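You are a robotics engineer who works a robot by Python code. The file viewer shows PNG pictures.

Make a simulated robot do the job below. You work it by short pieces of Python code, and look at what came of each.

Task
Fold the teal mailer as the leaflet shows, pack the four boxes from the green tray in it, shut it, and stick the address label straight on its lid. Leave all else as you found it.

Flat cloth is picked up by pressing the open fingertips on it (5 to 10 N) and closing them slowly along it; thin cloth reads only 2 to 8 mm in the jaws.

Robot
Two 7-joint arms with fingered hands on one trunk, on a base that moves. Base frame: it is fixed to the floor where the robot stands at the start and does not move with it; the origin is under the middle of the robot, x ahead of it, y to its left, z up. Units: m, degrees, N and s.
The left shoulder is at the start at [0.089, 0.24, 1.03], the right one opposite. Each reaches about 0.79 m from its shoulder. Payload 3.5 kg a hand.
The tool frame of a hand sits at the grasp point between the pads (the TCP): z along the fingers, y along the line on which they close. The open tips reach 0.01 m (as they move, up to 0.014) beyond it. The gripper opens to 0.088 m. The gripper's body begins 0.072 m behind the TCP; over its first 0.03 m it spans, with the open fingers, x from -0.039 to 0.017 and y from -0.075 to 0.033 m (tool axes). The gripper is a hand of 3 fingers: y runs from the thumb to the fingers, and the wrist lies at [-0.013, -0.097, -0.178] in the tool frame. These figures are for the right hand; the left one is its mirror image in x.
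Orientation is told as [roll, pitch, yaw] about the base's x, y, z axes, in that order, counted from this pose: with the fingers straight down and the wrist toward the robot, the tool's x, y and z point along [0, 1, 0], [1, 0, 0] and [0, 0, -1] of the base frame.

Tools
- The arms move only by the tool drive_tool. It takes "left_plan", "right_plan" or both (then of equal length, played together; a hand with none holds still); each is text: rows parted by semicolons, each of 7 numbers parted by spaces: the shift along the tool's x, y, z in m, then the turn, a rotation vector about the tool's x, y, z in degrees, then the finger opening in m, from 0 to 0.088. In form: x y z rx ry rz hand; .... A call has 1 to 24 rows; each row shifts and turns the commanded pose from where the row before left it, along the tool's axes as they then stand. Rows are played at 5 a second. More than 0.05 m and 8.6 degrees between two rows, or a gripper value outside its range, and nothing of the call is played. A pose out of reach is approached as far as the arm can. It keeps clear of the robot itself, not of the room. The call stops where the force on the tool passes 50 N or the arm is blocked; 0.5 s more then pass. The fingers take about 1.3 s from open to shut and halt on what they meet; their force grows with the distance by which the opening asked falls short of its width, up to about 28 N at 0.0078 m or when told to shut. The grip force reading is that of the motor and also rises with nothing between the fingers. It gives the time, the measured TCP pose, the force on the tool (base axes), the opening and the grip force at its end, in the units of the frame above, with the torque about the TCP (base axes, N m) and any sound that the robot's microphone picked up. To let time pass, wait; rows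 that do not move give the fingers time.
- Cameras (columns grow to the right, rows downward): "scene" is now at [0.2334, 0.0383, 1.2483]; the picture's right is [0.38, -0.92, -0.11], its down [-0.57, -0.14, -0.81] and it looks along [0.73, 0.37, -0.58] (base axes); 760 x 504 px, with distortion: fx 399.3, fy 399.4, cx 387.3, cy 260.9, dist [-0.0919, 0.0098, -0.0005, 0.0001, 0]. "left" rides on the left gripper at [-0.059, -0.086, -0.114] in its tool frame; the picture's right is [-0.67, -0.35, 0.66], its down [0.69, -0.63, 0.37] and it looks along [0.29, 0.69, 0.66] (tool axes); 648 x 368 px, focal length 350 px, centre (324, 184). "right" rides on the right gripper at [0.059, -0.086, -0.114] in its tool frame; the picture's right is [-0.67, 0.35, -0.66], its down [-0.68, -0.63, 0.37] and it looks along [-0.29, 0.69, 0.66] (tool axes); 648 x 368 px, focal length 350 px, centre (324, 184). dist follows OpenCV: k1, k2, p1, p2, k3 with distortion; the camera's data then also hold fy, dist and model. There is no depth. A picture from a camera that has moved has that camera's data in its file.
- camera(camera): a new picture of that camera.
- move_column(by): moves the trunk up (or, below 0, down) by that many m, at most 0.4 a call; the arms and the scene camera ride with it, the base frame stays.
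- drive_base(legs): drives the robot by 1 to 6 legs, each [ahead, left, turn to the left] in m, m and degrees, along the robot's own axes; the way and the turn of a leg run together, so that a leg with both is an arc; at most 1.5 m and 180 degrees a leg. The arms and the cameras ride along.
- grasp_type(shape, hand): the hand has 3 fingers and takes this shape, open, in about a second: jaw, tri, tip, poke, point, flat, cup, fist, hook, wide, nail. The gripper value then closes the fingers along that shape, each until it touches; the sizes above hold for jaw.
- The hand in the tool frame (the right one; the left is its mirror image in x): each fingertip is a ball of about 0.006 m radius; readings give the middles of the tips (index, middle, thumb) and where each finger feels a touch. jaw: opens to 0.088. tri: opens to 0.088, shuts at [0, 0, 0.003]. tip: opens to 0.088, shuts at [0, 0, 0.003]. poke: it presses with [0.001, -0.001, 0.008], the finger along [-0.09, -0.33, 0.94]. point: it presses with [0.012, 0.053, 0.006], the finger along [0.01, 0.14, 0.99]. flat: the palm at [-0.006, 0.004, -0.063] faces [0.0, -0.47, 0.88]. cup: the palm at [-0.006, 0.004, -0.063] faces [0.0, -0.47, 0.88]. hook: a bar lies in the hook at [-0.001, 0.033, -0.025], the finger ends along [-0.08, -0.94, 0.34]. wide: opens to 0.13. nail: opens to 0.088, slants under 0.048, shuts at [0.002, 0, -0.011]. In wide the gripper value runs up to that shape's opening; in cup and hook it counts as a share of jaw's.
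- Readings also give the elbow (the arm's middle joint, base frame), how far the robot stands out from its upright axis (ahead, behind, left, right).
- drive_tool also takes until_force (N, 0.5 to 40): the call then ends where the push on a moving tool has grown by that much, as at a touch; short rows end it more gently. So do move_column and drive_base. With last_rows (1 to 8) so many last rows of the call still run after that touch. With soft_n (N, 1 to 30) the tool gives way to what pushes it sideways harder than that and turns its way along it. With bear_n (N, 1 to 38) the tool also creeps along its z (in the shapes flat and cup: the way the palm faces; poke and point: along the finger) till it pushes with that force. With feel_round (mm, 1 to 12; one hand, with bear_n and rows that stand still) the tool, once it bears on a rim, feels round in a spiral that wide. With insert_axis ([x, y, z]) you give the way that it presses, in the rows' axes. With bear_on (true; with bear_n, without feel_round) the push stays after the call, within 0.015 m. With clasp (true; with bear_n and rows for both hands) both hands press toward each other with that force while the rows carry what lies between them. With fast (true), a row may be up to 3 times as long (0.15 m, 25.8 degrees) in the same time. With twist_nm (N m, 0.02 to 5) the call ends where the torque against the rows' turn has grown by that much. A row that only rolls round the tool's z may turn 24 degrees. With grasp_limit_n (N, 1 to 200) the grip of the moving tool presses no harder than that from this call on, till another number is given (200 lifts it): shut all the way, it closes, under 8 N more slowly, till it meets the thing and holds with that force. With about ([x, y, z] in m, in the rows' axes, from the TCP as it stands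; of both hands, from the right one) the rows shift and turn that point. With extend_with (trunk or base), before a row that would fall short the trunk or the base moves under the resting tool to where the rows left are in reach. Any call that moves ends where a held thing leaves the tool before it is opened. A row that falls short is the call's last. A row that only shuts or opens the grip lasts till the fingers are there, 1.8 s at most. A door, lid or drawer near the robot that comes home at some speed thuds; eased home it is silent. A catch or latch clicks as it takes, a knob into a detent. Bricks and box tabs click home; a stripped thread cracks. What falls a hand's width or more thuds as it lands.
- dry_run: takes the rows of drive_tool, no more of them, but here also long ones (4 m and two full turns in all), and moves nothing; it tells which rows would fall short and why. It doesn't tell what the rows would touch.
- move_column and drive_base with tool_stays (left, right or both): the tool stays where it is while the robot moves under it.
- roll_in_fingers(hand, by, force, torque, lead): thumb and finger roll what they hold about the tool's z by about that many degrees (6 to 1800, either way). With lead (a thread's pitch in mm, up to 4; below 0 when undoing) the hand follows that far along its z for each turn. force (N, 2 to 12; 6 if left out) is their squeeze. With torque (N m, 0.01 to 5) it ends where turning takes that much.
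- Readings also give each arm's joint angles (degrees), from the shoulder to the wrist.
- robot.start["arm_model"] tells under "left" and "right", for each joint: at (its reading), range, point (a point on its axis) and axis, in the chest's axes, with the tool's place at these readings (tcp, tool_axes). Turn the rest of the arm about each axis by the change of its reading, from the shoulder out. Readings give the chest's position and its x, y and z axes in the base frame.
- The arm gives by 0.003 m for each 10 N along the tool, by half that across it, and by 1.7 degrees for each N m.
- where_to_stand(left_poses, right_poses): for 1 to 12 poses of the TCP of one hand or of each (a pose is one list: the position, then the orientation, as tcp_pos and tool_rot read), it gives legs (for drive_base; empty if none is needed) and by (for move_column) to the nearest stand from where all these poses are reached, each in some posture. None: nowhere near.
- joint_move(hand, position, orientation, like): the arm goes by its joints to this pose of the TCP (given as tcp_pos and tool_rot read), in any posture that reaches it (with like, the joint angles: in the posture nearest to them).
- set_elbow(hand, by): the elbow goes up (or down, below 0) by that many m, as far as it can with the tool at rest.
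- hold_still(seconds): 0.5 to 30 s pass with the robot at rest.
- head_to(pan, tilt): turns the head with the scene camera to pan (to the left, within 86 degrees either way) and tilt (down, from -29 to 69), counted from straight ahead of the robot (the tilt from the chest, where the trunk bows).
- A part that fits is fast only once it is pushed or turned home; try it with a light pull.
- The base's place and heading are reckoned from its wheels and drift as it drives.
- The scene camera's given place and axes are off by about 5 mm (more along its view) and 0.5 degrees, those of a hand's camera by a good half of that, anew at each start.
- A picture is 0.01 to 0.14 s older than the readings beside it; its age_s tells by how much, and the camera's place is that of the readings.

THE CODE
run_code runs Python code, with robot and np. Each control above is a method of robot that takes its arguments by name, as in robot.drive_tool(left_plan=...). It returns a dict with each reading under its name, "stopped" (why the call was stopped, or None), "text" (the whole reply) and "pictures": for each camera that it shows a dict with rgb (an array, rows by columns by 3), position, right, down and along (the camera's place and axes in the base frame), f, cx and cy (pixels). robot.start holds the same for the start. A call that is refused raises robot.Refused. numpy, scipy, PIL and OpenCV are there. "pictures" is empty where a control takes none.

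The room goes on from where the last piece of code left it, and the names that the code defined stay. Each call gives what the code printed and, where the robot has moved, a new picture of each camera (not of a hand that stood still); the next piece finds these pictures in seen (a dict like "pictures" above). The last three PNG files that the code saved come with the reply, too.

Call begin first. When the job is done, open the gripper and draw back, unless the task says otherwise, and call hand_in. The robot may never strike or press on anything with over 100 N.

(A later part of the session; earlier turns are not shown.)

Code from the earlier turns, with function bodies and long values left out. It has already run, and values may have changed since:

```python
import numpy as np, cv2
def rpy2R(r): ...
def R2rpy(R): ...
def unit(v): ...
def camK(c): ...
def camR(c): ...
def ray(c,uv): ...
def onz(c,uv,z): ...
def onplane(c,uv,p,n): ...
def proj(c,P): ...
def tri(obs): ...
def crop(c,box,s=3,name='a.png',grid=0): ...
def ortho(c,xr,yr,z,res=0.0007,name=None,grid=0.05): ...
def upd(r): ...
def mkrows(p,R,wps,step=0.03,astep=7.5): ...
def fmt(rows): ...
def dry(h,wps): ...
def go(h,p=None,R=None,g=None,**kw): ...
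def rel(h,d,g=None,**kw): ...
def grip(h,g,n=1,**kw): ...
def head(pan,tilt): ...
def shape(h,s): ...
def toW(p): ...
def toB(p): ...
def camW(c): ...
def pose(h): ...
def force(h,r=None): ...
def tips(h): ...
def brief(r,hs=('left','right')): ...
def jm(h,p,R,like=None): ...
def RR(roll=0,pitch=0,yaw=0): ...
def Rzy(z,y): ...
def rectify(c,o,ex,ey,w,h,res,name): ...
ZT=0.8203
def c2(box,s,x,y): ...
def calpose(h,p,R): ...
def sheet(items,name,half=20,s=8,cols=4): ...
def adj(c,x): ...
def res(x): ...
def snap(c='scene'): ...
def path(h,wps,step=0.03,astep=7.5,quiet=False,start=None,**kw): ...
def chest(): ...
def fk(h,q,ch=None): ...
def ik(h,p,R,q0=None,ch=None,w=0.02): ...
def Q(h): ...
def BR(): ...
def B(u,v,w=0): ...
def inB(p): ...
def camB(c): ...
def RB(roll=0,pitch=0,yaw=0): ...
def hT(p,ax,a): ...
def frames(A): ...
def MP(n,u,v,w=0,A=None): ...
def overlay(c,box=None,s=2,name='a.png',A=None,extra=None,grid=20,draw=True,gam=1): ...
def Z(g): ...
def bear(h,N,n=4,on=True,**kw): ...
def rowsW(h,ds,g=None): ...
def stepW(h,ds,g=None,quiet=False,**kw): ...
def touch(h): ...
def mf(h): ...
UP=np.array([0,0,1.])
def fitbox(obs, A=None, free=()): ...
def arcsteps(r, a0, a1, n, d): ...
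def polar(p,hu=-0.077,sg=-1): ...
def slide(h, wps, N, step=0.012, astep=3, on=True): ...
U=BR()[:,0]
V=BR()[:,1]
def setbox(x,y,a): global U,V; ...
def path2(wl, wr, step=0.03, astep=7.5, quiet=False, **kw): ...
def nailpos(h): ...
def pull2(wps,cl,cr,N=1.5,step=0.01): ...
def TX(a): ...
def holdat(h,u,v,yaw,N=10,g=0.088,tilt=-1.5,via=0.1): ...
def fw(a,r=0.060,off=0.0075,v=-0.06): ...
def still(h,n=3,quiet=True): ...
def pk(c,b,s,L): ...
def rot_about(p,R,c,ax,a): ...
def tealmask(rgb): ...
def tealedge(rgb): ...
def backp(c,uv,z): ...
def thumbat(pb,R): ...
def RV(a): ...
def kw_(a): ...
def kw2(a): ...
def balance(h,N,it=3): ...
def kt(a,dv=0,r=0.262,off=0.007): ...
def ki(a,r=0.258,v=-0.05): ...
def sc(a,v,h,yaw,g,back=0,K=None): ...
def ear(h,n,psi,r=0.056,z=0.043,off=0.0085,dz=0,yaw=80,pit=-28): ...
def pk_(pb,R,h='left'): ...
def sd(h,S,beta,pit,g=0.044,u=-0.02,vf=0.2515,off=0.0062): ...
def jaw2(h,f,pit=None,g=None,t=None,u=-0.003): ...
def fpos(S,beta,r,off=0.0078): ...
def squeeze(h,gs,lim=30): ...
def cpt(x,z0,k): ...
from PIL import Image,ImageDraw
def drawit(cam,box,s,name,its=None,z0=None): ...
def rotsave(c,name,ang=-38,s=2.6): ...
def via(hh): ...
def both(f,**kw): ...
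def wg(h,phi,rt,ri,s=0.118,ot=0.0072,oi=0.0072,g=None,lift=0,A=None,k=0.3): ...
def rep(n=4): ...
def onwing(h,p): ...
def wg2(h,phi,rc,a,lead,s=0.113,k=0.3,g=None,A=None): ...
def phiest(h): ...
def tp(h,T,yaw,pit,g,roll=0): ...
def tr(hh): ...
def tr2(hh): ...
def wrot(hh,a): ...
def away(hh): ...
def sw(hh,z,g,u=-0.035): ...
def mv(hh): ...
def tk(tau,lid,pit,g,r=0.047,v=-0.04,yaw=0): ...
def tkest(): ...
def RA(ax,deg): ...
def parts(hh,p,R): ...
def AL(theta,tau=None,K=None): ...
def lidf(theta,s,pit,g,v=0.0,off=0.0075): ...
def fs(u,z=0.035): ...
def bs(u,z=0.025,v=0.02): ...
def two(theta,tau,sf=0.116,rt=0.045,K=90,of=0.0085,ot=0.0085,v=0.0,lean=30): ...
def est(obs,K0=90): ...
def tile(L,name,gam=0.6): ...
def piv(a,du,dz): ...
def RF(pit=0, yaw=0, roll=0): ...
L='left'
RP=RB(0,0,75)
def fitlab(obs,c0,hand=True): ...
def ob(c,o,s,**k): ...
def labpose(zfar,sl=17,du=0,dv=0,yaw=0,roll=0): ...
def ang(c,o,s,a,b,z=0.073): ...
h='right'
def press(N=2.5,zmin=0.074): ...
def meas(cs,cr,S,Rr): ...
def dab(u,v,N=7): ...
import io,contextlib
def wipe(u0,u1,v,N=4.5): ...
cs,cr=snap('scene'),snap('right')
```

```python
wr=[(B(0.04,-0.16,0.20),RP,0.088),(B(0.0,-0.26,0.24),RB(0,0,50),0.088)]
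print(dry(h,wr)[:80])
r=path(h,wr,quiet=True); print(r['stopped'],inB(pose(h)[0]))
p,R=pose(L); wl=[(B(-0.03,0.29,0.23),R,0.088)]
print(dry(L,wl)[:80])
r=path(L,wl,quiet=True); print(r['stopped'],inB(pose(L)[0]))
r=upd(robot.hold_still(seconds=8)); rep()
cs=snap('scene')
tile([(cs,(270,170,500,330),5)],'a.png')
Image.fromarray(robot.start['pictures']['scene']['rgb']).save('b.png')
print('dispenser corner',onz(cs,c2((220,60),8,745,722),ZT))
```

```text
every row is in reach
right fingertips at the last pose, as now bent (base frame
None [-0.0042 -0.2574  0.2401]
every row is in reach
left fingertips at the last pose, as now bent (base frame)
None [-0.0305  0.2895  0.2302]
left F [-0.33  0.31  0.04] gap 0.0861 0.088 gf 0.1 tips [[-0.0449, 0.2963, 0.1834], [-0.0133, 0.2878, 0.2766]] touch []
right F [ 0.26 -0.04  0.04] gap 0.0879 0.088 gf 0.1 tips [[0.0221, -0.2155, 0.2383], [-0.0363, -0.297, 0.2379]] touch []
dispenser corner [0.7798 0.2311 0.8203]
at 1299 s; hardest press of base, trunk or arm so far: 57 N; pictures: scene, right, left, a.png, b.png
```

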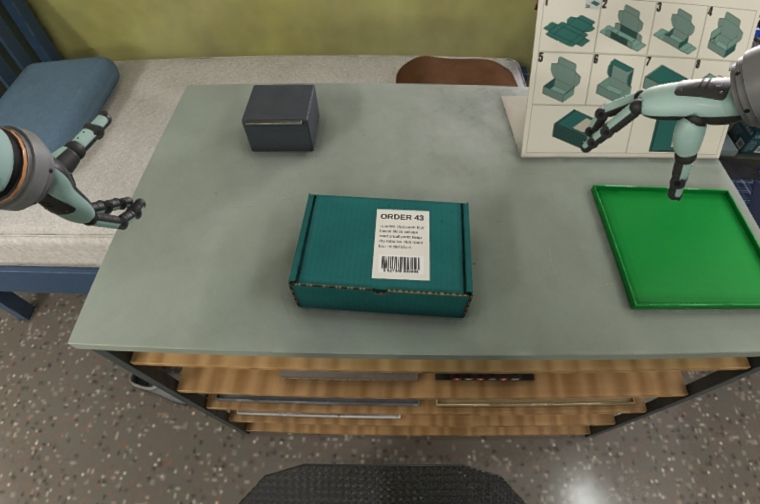

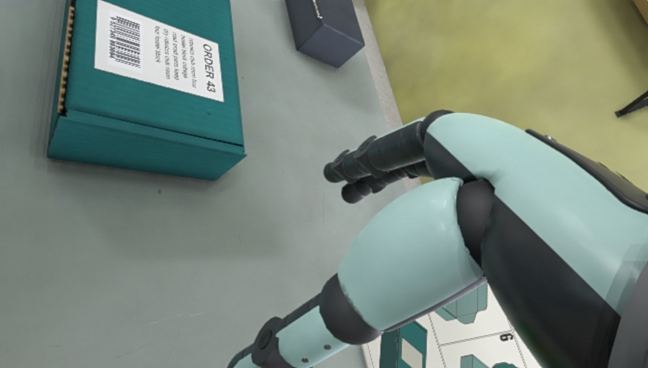

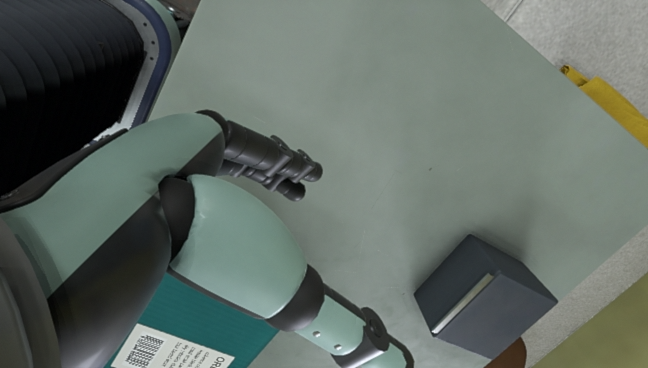

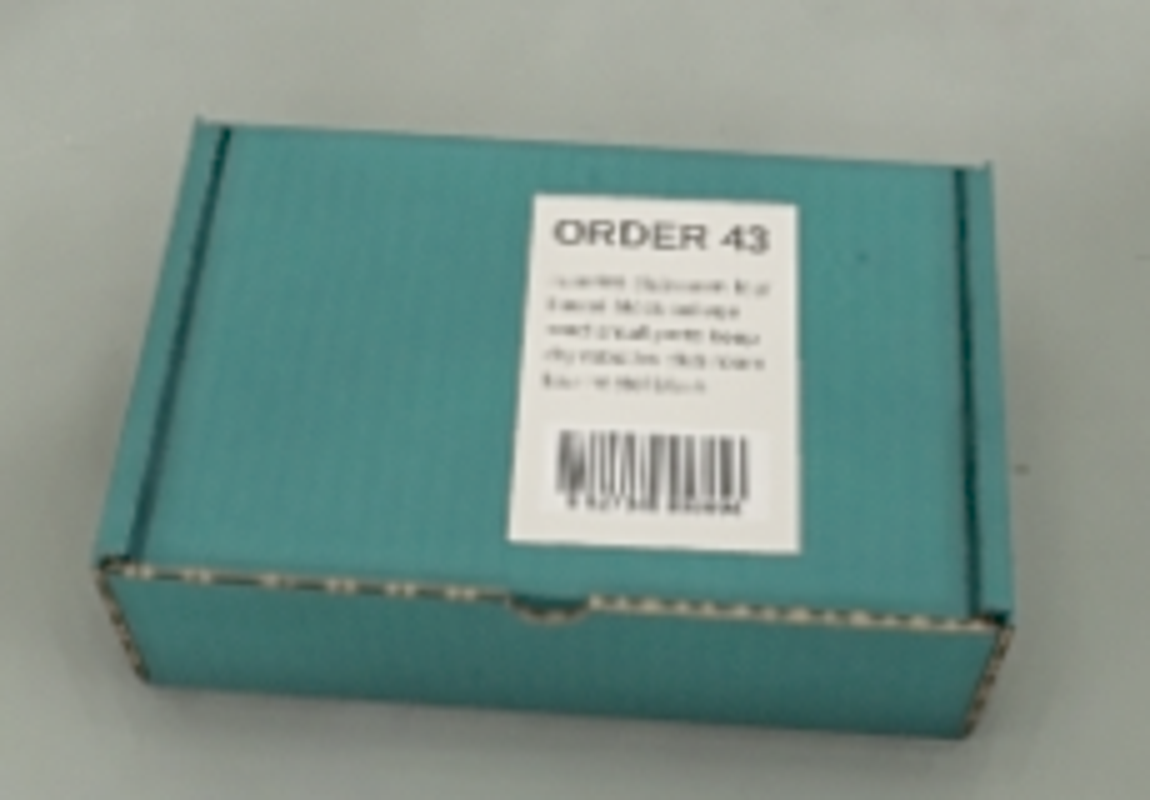

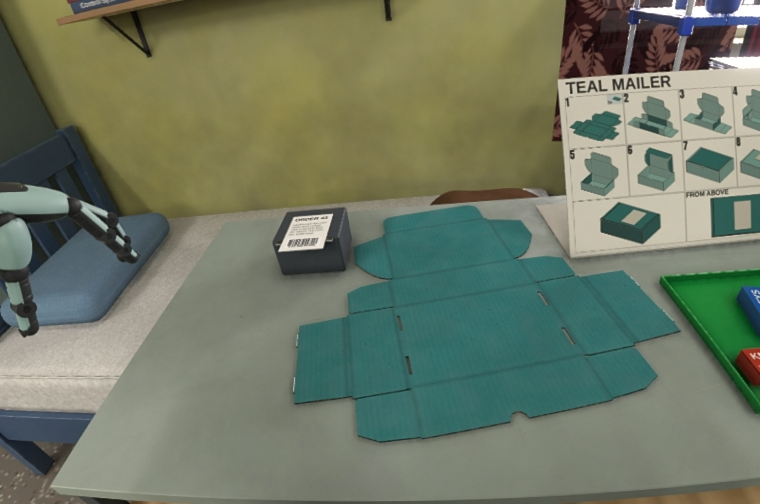

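Request:
hand_in()

```text
Handed in.
```

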